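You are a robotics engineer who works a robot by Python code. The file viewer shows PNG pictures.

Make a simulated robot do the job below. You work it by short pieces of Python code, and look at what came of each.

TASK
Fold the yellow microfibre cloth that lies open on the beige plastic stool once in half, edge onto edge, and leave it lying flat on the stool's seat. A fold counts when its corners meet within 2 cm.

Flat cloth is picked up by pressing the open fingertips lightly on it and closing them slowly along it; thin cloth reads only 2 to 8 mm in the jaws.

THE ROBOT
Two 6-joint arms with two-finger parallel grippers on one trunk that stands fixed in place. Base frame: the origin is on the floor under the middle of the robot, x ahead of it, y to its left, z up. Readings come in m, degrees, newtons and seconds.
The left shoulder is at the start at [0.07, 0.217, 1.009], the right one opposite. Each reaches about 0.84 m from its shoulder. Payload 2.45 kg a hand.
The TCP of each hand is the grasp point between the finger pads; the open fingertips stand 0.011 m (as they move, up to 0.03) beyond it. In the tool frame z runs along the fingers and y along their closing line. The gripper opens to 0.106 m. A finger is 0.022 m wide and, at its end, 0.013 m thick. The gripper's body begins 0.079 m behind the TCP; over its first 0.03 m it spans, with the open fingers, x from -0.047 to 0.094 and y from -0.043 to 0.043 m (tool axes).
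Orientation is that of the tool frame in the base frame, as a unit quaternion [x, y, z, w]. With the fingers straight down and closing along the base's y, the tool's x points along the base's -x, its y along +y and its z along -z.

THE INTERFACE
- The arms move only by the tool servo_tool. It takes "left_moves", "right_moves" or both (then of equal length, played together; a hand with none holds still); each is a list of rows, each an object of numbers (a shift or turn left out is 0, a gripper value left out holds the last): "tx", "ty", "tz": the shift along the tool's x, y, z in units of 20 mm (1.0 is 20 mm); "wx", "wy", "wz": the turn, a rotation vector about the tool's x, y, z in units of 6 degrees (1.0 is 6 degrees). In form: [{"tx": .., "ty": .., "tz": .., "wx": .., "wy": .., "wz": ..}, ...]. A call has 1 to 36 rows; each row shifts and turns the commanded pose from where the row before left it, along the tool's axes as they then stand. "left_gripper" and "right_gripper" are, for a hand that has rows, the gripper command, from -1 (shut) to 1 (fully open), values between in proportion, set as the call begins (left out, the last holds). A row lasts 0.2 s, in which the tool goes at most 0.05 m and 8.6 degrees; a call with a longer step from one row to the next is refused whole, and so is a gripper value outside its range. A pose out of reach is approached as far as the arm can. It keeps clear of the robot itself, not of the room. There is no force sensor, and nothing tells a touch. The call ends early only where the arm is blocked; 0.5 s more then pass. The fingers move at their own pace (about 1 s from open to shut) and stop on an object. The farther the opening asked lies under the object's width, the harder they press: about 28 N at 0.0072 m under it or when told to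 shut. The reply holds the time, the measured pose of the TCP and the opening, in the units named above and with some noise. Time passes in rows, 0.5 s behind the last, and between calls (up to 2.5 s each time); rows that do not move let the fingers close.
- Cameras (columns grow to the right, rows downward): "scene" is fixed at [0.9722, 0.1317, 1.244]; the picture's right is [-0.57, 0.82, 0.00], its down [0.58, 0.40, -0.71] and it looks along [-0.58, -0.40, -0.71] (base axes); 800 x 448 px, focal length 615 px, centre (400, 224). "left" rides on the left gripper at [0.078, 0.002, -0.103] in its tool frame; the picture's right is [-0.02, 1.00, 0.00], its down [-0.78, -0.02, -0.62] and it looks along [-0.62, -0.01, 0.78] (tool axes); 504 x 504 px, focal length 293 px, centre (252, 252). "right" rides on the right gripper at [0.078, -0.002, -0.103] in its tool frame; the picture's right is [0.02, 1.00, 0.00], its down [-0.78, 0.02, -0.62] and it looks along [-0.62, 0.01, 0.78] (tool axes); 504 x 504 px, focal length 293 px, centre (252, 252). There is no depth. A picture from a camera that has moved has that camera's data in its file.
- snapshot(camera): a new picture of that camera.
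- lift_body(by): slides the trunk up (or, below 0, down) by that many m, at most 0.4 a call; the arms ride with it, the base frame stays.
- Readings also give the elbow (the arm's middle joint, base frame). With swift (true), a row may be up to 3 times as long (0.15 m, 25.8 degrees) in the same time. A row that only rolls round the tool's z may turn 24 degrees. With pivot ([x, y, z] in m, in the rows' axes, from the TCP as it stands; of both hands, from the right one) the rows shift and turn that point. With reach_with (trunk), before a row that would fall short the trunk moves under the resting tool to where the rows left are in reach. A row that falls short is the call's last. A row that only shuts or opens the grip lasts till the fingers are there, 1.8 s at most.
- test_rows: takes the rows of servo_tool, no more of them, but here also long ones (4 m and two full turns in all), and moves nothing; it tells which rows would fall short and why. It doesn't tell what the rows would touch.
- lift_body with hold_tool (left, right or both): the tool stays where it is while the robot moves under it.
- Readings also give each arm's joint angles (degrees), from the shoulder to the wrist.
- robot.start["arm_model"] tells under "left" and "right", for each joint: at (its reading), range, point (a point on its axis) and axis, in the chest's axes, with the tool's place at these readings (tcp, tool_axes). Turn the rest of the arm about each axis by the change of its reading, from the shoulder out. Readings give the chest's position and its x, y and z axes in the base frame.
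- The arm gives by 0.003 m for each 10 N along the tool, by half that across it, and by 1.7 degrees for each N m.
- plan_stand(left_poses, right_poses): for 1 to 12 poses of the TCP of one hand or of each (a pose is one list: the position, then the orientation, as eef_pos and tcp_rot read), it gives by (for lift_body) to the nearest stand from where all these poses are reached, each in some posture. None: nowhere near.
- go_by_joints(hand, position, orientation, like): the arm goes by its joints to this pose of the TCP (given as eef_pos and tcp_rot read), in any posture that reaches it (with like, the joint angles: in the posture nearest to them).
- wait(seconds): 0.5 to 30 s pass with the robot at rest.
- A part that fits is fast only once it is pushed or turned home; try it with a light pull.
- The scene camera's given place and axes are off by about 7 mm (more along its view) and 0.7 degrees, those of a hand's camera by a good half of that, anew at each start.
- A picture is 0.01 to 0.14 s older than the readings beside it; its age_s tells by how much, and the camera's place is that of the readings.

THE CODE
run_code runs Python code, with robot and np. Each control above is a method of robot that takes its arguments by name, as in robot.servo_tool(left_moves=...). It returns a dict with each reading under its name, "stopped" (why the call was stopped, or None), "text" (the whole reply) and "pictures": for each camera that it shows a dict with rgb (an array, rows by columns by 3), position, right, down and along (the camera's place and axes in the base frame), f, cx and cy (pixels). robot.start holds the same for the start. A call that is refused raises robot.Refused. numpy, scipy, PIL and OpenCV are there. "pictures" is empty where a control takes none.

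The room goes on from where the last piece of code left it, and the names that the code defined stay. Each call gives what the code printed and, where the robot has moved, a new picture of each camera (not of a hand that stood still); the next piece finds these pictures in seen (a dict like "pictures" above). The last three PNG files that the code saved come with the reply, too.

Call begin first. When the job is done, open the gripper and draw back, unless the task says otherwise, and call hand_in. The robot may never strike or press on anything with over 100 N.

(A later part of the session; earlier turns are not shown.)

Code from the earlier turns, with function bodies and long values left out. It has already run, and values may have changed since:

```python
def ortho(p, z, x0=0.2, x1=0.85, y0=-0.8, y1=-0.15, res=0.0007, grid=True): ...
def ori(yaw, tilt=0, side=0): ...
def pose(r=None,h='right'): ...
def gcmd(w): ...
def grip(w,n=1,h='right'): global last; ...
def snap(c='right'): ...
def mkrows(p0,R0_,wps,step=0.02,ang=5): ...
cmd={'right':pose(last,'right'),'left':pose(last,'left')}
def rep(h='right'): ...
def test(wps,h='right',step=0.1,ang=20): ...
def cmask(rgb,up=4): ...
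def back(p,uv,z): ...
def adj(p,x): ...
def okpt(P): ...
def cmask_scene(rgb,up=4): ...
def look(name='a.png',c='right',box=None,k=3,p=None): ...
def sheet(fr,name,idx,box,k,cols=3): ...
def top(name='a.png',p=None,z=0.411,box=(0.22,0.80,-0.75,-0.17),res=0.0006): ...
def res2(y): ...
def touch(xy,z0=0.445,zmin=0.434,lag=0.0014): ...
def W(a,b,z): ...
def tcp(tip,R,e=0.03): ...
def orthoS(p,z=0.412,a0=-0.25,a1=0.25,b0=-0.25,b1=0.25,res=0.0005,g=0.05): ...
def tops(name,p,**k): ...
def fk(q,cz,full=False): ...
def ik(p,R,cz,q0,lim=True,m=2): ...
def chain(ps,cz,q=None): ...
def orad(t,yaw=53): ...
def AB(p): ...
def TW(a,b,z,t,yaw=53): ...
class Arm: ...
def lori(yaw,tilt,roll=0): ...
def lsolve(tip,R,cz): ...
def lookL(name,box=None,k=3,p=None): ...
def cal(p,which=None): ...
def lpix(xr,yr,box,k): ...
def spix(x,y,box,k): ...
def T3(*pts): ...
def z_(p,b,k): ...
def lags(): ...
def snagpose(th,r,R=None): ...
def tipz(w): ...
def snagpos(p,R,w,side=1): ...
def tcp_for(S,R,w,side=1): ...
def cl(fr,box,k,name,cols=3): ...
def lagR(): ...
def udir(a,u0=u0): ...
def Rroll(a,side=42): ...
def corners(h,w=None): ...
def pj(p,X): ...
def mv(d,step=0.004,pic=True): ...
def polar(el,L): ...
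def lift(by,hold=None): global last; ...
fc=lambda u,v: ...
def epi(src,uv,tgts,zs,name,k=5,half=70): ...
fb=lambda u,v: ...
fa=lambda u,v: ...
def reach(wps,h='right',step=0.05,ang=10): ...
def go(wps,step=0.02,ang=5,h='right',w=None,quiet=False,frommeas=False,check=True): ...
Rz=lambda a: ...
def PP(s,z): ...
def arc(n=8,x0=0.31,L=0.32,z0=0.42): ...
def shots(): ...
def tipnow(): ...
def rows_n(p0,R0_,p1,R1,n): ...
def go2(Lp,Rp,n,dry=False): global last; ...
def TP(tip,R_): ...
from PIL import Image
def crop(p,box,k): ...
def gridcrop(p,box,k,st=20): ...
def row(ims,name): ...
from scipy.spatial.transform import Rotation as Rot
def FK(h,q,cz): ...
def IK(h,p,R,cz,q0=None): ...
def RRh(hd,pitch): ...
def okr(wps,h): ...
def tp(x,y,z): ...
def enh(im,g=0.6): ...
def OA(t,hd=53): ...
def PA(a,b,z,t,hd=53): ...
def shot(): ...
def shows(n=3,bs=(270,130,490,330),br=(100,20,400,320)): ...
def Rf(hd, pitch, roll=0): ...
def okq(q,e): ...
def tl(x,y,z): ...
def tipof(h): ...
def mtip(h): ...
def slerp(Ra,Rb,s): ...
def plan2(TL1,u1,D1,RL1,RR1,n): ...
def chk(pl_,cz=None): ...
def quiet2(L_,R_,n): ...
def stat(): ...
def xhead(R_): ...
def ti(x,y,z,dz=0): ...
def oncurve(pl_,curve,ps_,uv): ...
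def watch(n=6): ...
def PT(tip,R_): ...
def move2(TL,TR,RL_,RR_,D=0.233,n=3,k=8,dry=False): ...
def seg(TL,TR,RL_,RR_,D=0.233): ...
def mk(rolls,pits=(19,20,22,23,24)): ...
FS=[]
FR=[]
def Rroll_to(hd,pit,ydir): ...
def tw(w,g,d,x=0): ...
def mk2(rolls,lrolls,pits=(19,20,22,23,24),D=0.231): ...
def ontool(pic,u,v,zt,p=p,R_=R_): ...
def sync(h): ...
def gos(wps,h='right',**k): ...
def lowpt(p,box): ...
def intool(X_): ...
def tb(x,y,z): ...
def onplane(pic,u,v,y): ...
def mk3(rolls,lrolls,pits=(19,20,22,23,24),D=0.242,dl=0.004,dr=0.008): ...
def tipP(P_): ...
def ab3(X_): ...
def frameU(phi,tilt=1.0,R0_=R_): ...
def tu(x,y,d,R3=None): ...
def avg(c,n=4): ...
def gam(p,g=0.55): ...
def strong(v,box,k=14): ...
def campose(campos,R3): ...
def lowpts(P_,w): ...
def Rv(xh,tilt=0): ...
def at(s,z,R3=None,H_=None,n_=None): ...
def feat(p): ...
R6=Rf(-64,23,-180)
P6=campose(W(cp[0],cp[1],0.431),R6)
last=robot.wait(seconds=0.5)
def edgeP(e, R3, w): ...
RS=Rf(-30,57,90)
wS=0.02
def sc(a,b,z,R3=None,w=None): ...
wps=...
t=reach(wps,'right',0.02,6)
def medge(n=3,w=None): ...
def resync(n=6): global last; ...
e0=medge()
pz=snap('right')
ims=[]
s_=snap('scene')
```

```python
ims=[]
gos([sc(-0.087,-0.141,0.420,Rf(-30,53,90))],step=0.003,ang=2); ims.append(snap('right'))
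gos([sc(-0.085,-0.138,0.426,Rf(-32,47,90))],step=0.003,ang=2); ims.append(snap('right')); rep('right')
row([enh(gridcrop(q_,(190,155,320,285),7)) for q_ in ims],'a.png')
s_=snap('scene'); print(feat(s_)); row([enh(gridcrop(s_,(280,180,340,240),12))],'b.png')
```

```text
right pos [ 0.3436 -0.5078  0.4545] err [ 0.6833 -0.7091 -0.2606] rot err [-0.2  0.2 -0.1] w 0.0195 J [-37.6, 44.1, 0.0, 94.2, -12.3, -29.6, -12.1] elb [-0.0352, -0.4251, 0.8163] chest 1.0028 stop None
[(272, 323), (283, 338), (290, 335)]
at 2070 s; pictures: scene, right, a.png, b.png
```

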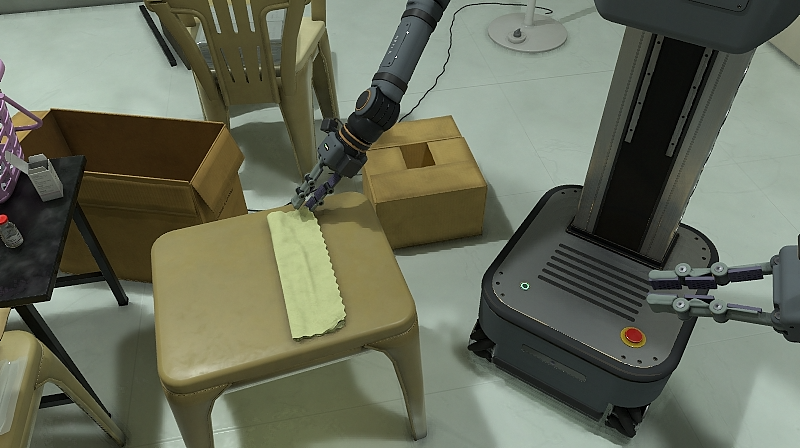

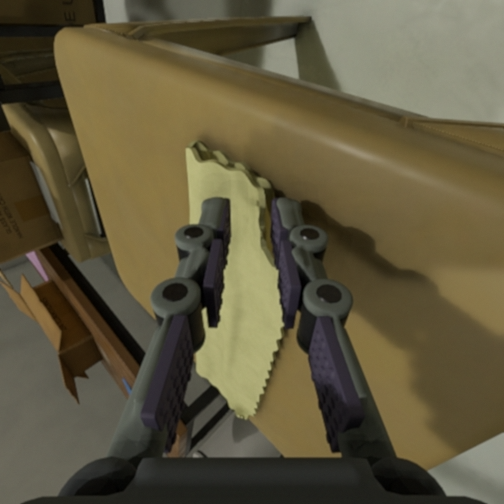

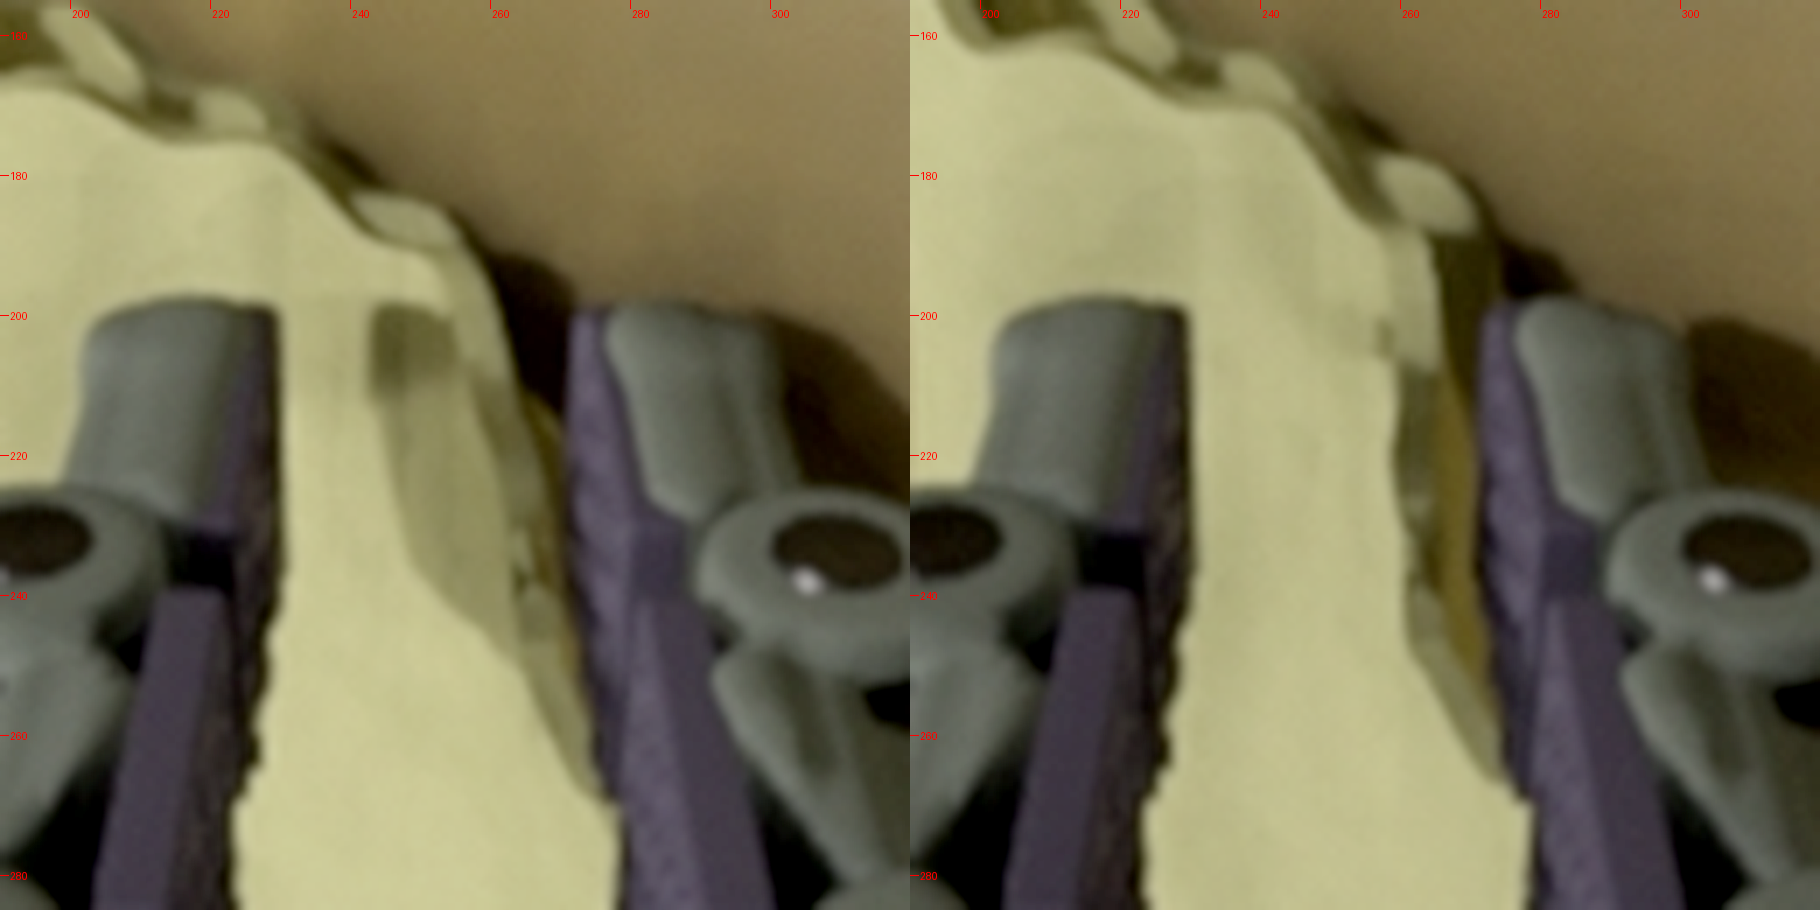

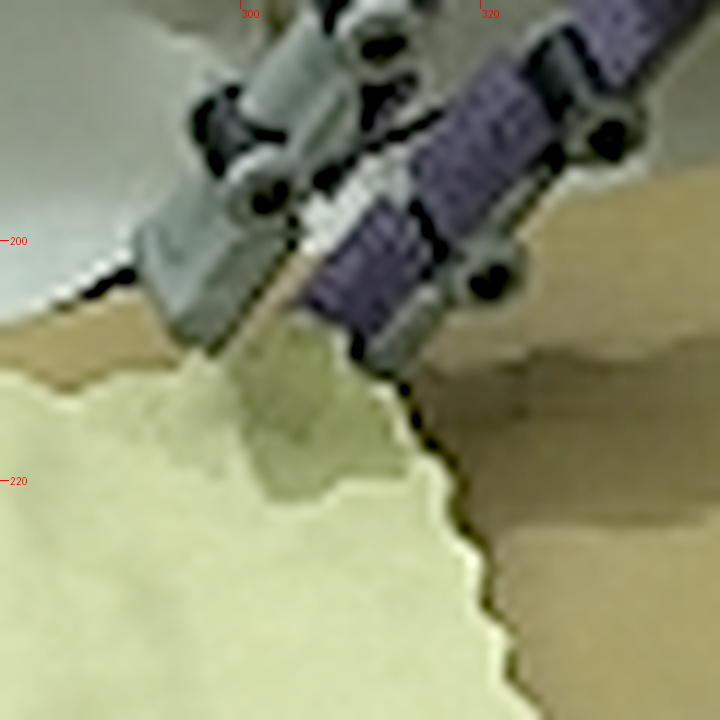

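```python
ims=[]
gos([sc(-0.079,-0.133,0.430,Rf(-35,42,90))],step=0.003,ang=2); ims.append(snap('right'))
gos([sc(-0.072,-0.128,0.431,Rf(-37,40,90))],step=0.003,ang=2); ims.append(snap('right')); rep('right')
row([enh(gridcrop(q_,(200,155,330,285),7)) for q_ in ims],'a.png')
s_=snap('scene'); print(feat(s_)); row([enh(gridcrop(s_,(275,180,335,240),12))],'b.png')
```

```text
right pos [ 0.3567 -0.5029  0.4589] err [-0.5457  1.0325  0.9559] rot err [-0.1  0.3  0. ] w 0.0195 J [-33.9, 36.8, 0.0, 93.0, -27.9, -32.8, -3.1] elb [-0.0389, -0.3963, 0.7874] chest 1.0028 stop None
[(272, 323), (283, 338), (290, 335)]
at 2073 s; pictures: scene, right, a.png, b.png
```

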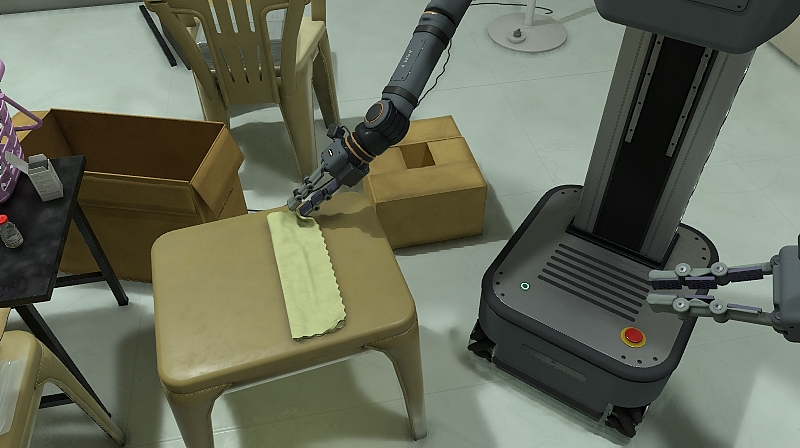

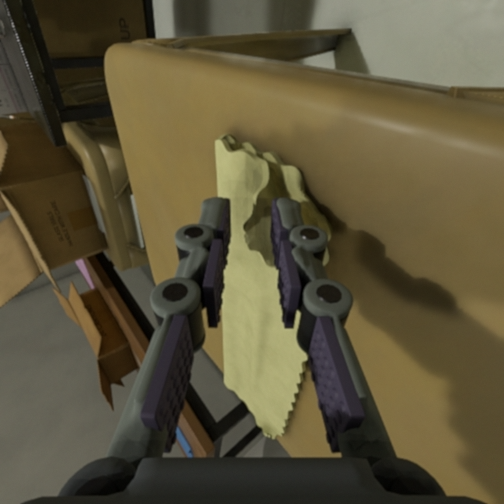

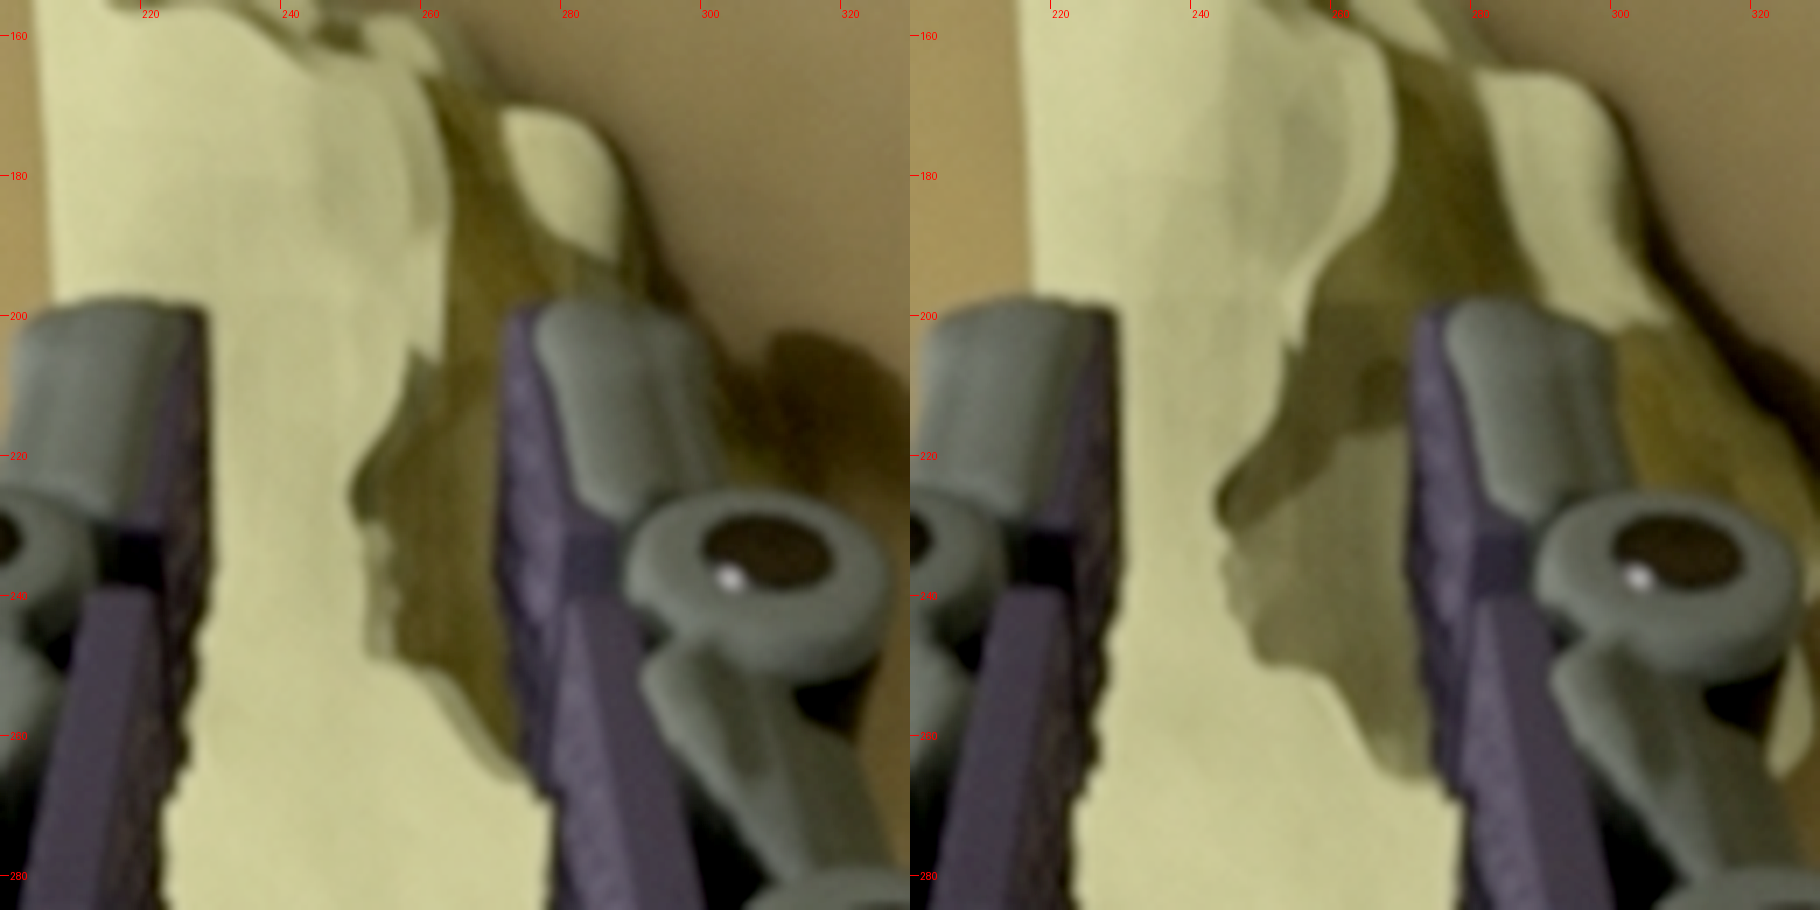

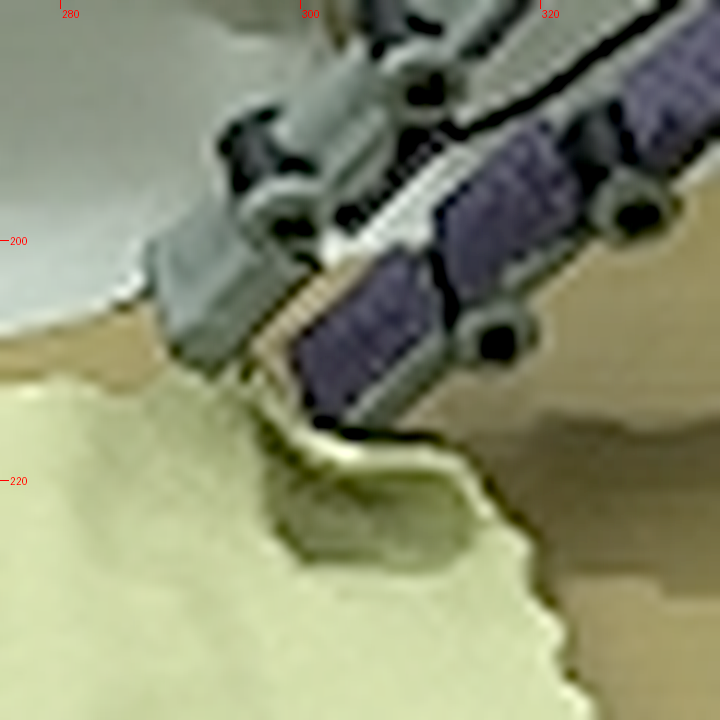

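```python
pq=avg('right',3)
gos([sc(-0.066,-0.119,0.427,Rf(-48,44,90))],step=0.003,ang=3)
gos([sc(-0.063,-0.112,0.426,Rf(-58,48,90))],step=0.003,ang=3); rep('right')
pq2=avg('right',4)
row([enh(gridcrop(gam(q_,0.7),(230,140,360,285),7)) for q_ in (pq,pq2)],'a.png')
s_=snap('scene'); print(feat(s_)); row([enh(gridcrop(s_,(275,185,335,245),12))],'b.png')
for n,X_ in [('K1 flat',(-0.090,-0.144,0.414)),('hinge1',(-0.094,-0.130,0.415)),('hinge2',(-0.075,-0.137,0.415)),('K1 folded',(-0.078,-0.122,0.418))]: print(n,pj(cal(pq,'right'),W(*X_)).round(0),pj(cal(pq2,'right'),W(*X_)).round(0))
```

```text
right pos [ 0.3799 -0.4946  0.4546] err [-0.6832  1.2114 -0.3857] rot err [-0.1 -0.   0.1] w 0.0195 J [-20.6, 29.0, 0.0, 91.4, -15.8, -54.8, -9.9] elb [0.0074, -0.3604, 0.7503] chest 1.0028 stop None
[(272, 322), (283, 338), (290, 335)]
K1 flat [[333. 187.]] [[325. 134.]]
hinge1 [[333. 219.]] [[338. 168.]]
hinge2 [[303. 190.]] [[297. 156.]]
K1 folded [[300. 221.]] [[305. 191.]]
at 2076 s; pictures: scene, right, a.png, b.png
```

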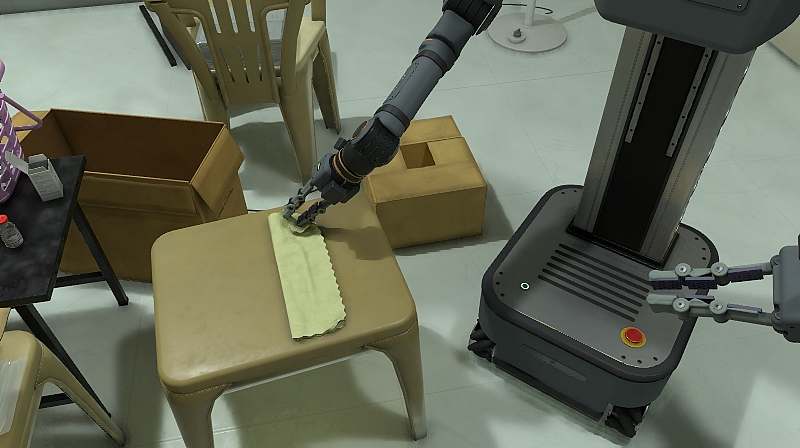

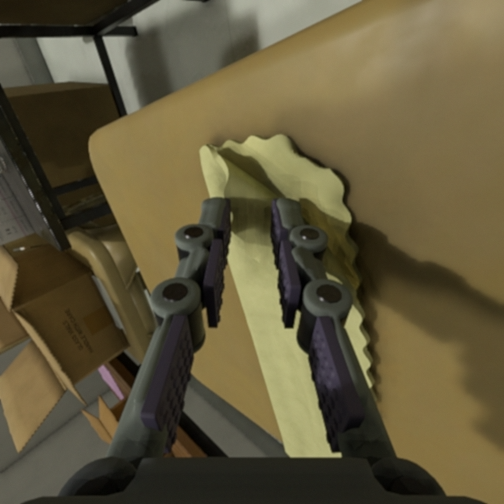

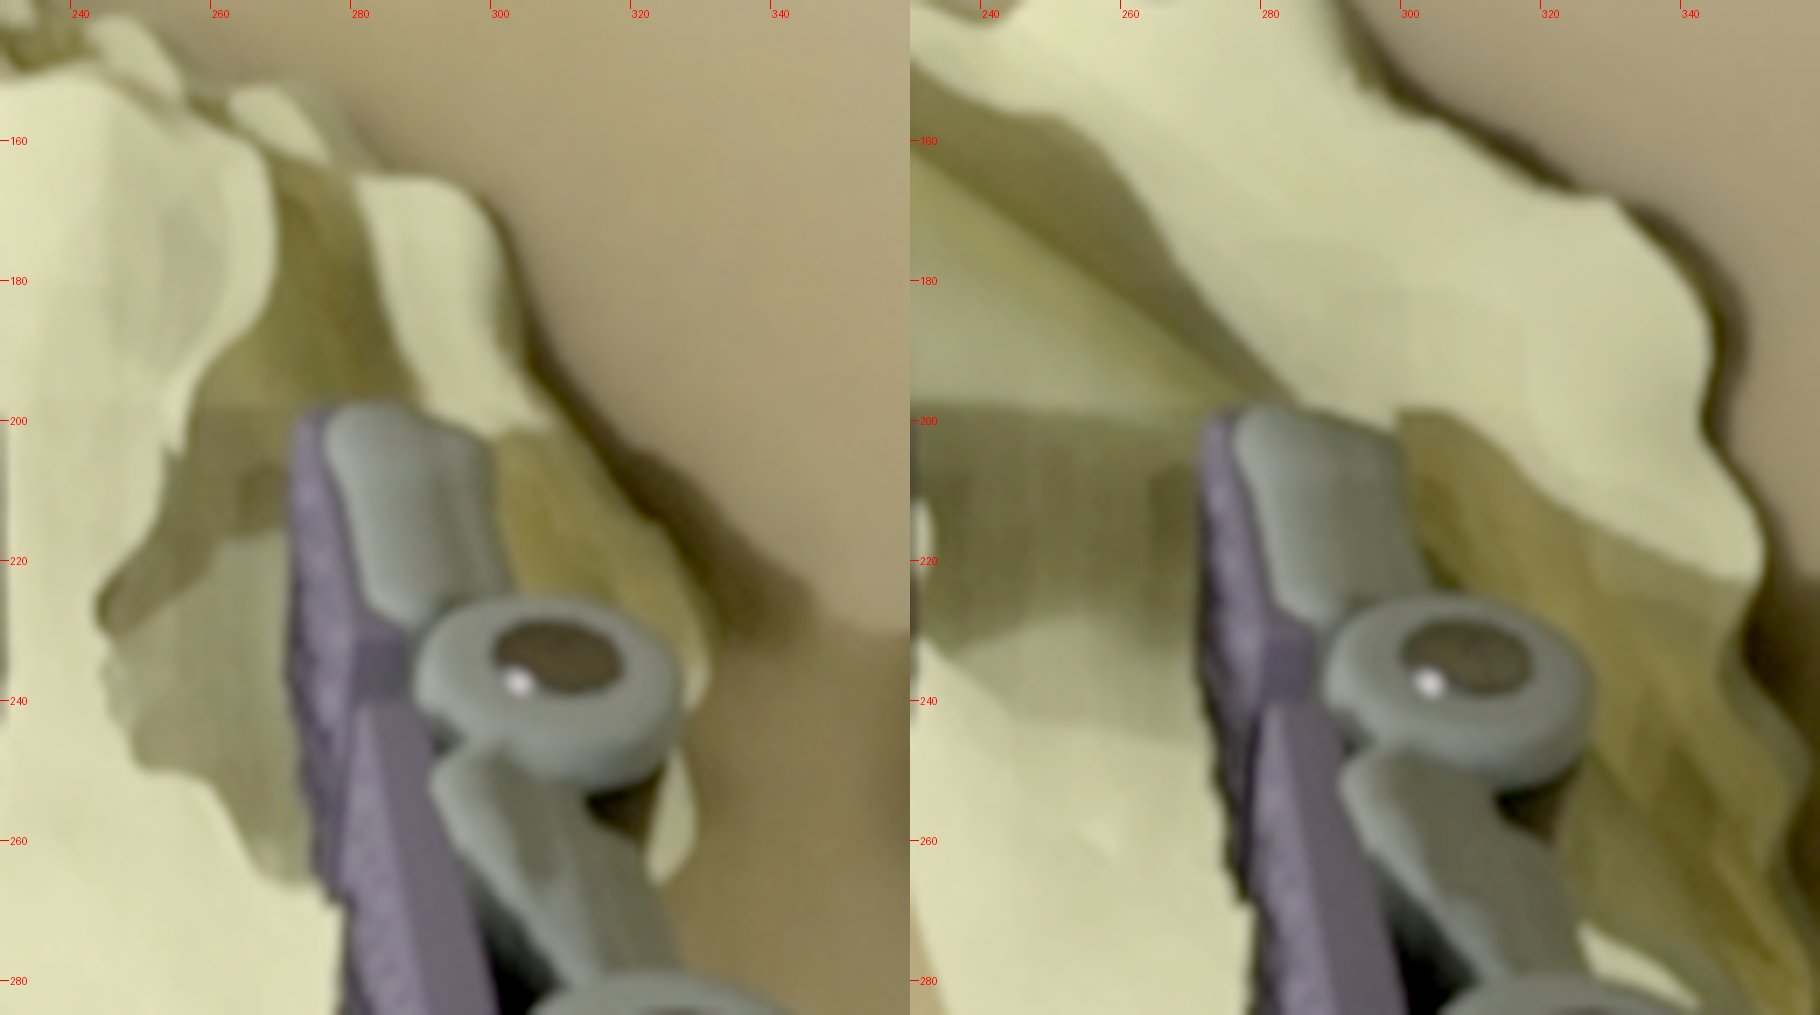

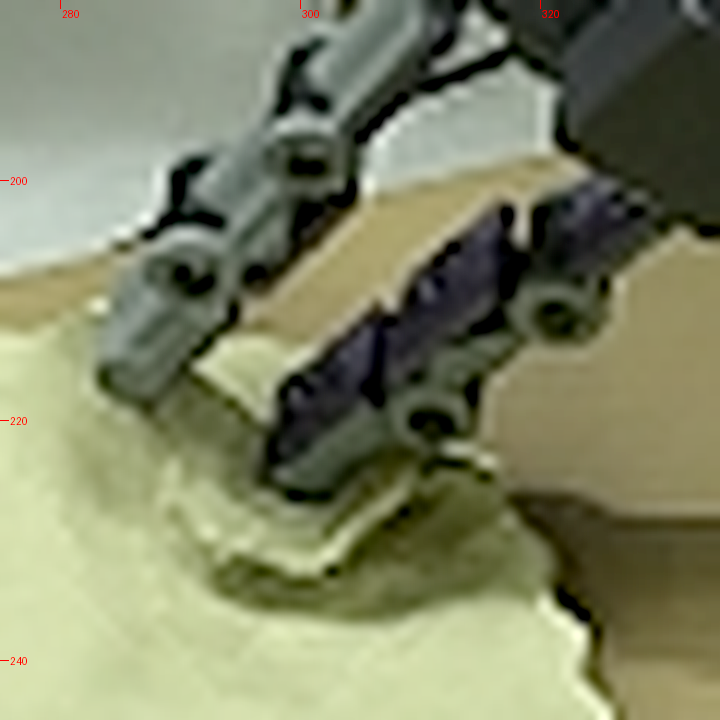

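```python
def stretch(v,box,k,lo,hi):
    a=v['rgb'][box[1]:box[3],box[0]:box[2]].astype(float)
    a=np.clip((a-lo)/(hi-lo),0,1)*255
    return Image.fromarray(a.astype(np.uint8)).resize(((box[2]-box[0])*k,(box[3]-box[1])*k),Image.BICUBIC)
print(pq2['rgb'][180,320],pq2['rgb'][165,290])
A_=stretch(pq2,(250,125,360,235),8,110,200)
gos([sc(-0.066,-0.116,0.445,Rf(-58,48,90))],step=0.005)
gos([sc(-0.075,-0.085,0.465,Rf(-58,60,90))],step=0.008); last=robot.wait(seconds=1)
pq3=avg('right',4); c=pj(cal(pq3,'right'),W(-0.08,-0.125,0.414))[0].astype(int); print(c)
B_=enh(gridcrop(pq3,(c[0]-60,max(0,c[1]-50),c[0]+50,c[1]+60),8))
row([A_,B_],'a.png')
s_=snap('scene'); print(feat(s_)); row([enh(gridcrop(s_,(265,190,335,250),12))],'b.png')
```

```text
[153 149 100] [148 146  95]
[302 104]
[(272, 305), (283, 338), (290, 335)]
at 2080 s; pictures: scene, right, a.png, b.png
```

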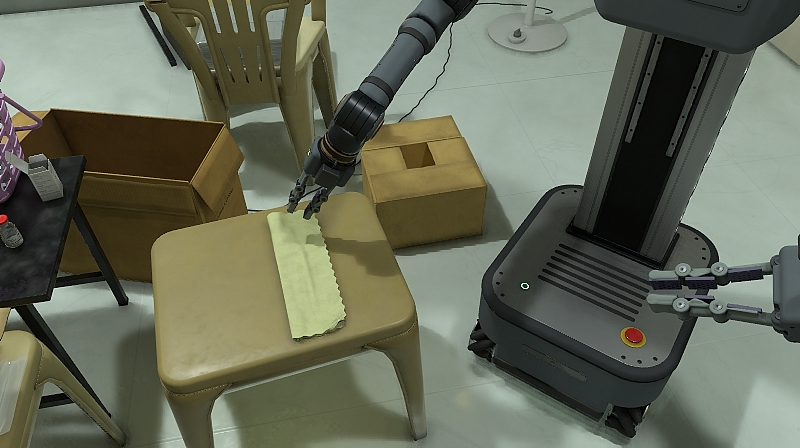

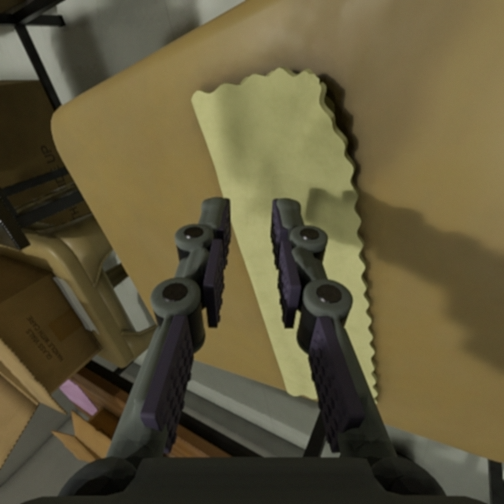

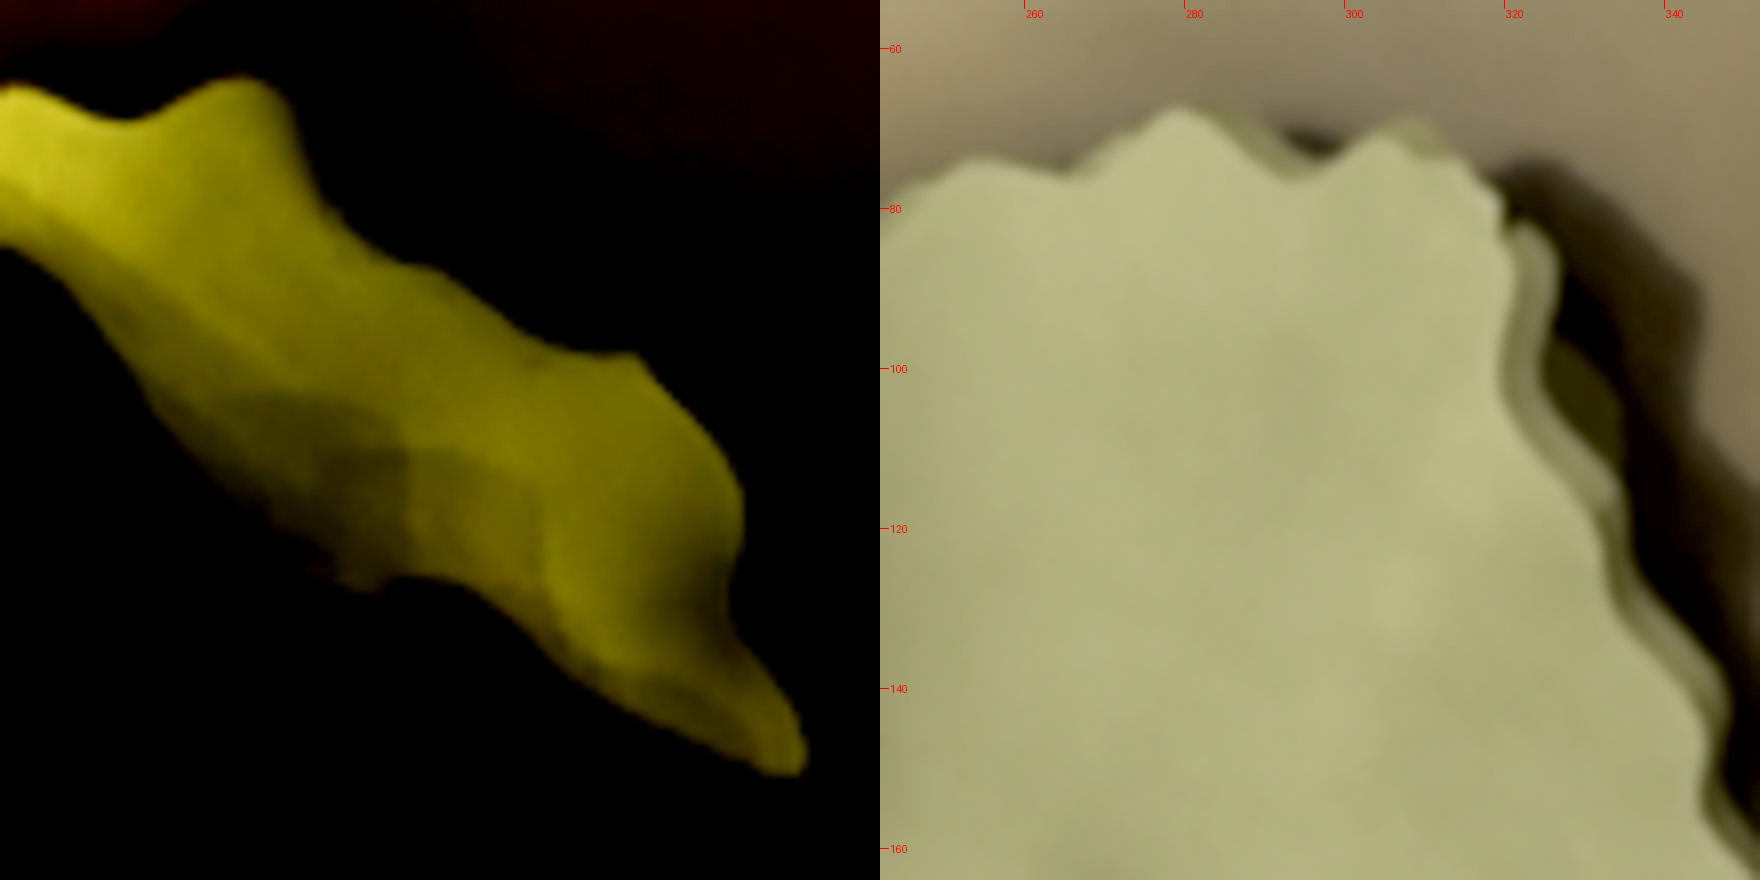

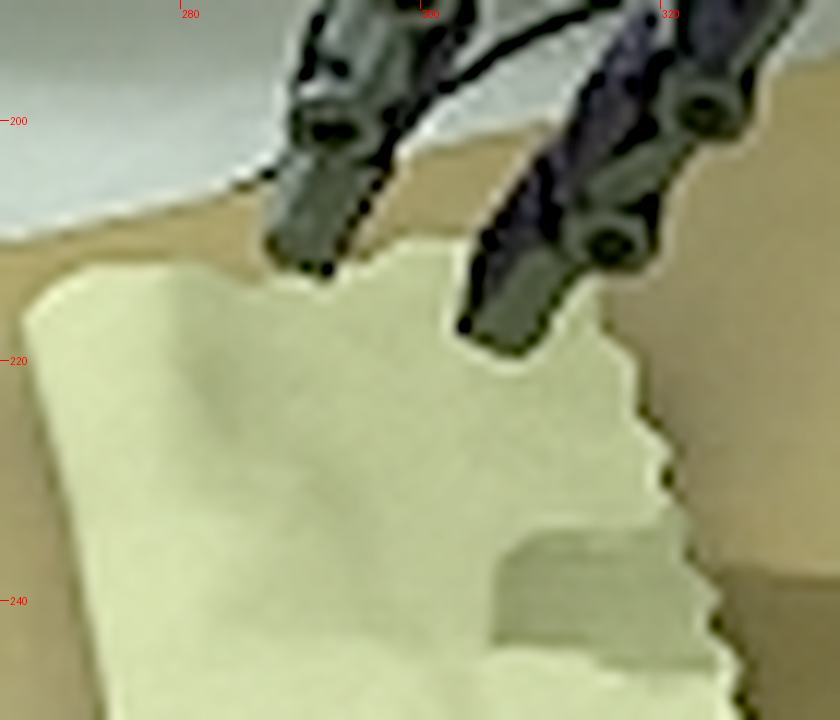

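```python
for i,p_ in enumerate(FR): print(i,np.round(p_['position'],2),end='; ')
ims=[]
idx=[i for i,p_ in enumerate(FR) if p_['position'][2]>0.95]
print(idx)
ims=[enh(gridcrop(gam(FR[i],0.7),(100,235,200,315),7)) for i in (idx[0],idx[-1])]
row(ims,'a.png')
idx2=[i for i,p_ in enumerate(FR) if 0.6<p_['position'][2]<0.95]; print(idx2)
row([enh(gridcrop(gam(FR[i],0.7),(85,195,185,295),6)) for i in (idx2[0],idx2[2],idx2[-2])],'b.png')
row([enh(gridcrop(robot.start['pictures']['scene'],(190,190,410,370),6))],'c.png')
```

```text
0 [ 0.37 -0.52  0.54]; 1 [ 0.34 -0.55  0.54]; 2 [ 0.32 -0.57  0.54]; 3 [ 0.4  -0.1   1.04]; 4 [ 0.4  -0.1   1.04]; 5 [ 0.39 -0.28  0.9 ]; 6 [ 0.39 -0.37  0.71]; 7 [ 0.39 -0.38  0.71]; 8 [ 0.31 -0.44  0.54]; 9 [ 0.35 -0.45  0.53]; 10 [ 0.42 -0.45  0.55]; 11 [ 0.42 -0.46  0.55]; 12 [ 0.4  -0.5   0.55]; 13 [ 0.3  -0.59  0.54]; 14 [ 0.3  -0.59  0.54]; 15 [ 0.3  -0.59  0.54]; 16 [ 0.4  -0.1   1.04]; 17 [ 0.4  -0.1   1.04]; 18 [ 0.4  -0.1   1.04]; 19 [ 0.4  -0.1   1.04]; 20 [ 0.4  -0.1   1.04]; 21 [ 0.39 -0.38  0.68]; 22 [ 0.32 -0.45  0.51]; 23 [ 0.43 -0.45  0.54]; 24 [ 0.31 -0.58  0.54]; 25 [ 0.4  -0.1   1.04]; 26 [ 0.4  -0.1   1.04]; 27 [ 0.4  -0.1   1.04]; 28 [ 0.4  -0.1   1.04]; 29 [ 0.39 -0.38  0.68]; 30 [ 0.32 -0.44  0.52]; 31 [ 0.35 -0.45  0.52]; 32 [ 0.39 -0.45  0.53]; 33 [ 0.43 -0.44  0.55]; 34 [ 0.31 -0.58  0.54]; 35 [ 0.28 -0.62  0.53]; 36 [ 0.23 -0.62  0.48]; 37 [ 0.27 -0.39  0.6 ]; 38 [ 0.35 -0.43  0.57]; 39 [ 0.24 -0.54  0.55]; [3, 4, 16, 17, 18, 19, 20, 25, 26, 27, 28]
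[5, 6, 7, 21, 29]
at 2080 s; pictures: a.png, b.png, c.png
```

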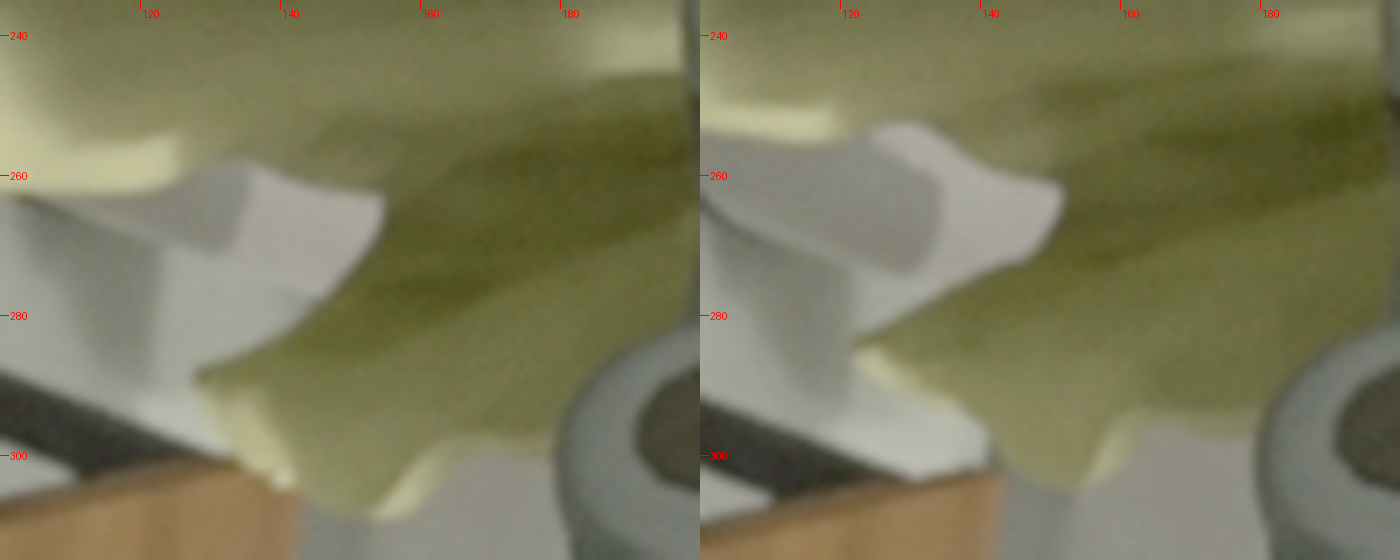

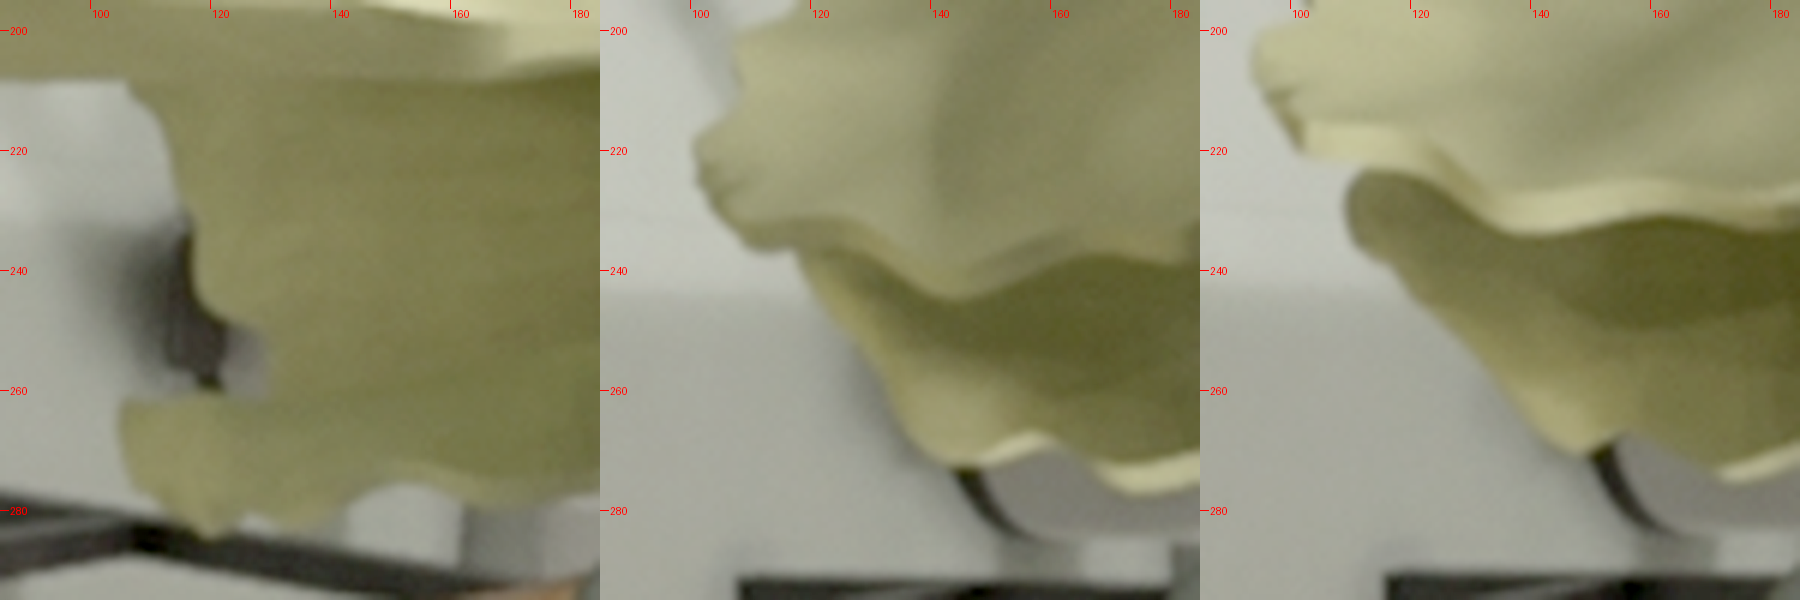

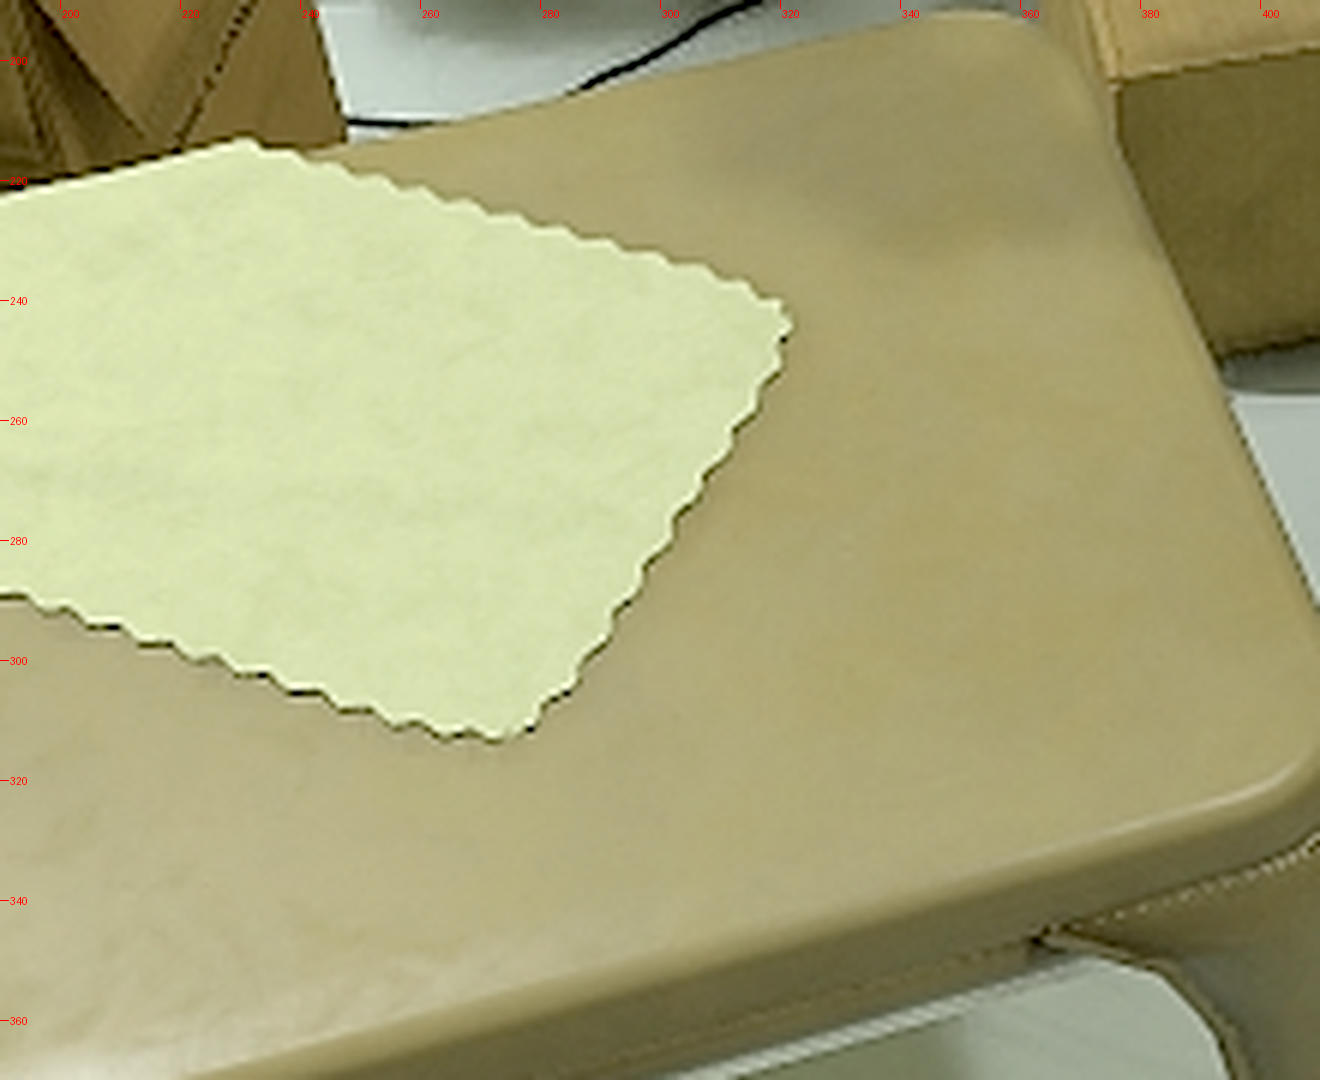

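```python
hang=[i for i,p_ in enumerate(FR) if p_['position'][2]>0.95]
def avgpics(L):
    q=dict(L[-1]); q['rgb']=np.mean([x['rgb'].astype(float) for x in L],axis=0).astype(np.uint8); return q
row([enh(gridcrop(gam(q_,0.8),(500,85,550,200),9)) for q_ in (FS[3],avgpics([FS[19],FS[20]]),avgpics([FS[27],FS[28]]))],'a.png')
S0=robot.start['pictures']['scene']
row([enh(gridcrop(S0,(130,195,340,330),8))],'b.png')
names=[k for k,v in globals().items() if isinstance(v,dict) and 'rgb' in v]
print([(k,globals()[k]['rgb'].shape[1],np.round(globals()[k]['position'],2).tolist()) for k in names])
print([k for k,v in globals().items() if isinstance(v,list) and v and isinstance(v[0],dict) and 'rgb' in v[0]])
```

```text
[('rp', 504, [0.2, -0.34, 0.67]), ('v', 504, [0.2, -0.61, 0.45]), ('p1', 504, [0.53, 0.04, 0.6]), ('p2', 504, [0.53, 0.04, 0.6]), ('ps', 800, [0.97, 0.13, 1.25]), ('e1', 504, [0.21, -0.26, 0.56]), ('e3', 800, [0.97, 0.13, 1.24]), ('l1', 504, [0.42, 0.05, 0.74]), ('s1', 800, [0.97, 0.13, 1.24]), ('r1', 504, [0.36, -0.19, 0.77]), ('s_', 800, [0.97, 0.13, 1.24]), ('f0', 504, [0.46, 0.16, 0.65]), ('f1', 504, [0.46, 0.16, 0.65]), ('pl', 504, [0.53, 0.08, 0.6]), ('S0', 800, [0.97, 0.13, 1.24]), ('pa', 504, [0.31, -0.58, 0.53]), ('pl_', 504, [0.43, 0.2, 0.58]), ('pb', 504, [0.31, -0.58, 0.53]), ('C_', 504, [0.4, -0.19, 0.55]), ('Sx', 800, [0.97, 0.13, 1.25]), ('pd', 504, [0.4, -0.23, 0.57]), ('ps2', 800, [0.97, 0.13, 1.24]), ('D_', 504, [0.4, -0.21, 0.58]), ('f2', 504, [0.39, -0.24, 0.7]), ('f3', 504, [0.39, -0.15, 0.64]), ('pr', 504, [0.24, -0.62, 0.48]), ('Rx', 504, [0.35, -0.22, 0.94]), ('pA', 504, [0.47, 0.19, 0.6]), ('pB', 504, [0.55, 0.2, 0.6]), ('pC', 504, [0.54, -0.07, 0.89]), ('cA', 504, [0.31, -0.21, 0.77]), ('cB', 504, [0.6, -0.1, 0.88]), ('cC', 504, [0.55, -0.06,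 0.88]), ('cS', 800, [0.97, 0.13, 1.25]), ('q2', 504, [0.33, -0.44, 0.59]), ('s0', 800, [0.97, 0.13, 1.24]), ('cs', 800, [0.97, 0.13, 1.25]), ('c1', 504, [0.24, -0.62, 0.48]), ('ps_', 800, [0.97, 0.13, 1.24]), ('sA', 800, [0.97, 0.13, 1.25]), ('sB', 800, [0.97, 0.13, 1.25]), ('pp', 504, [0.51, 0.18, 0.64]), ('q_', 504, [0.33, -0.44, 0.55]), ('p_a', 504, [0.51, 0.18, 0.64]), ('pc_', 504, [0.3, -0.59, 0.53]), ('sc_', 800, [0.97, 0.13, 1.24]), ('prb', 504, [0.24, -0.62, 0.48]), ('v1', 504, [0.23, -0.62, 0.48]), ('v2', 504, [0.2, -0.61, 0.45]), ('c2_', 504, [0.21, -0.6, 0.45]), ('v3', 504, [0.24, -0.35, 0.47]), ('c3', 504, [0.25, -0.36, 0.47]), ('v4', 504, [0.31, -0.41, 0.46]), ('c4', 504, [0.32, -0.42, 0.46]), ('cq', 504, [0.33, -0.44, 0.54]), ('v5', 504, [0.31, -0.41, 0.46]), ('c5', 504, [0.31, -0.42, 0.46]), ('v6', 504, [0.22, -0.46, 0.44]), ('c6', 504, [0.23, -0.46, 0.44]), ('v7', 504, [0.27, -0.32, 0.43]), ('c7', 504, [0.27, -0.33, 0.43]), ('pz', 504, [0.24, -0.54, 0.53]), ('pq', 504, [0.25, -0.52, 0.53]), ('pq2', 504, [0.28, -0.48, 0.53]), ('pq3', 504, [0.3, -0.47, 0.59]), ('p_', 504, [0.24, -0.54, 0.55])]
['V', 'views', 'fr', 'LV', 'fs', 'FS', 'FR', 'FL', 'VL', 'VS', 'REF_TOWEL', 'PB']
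at 2080 s; pictures: a.png, b.png
```

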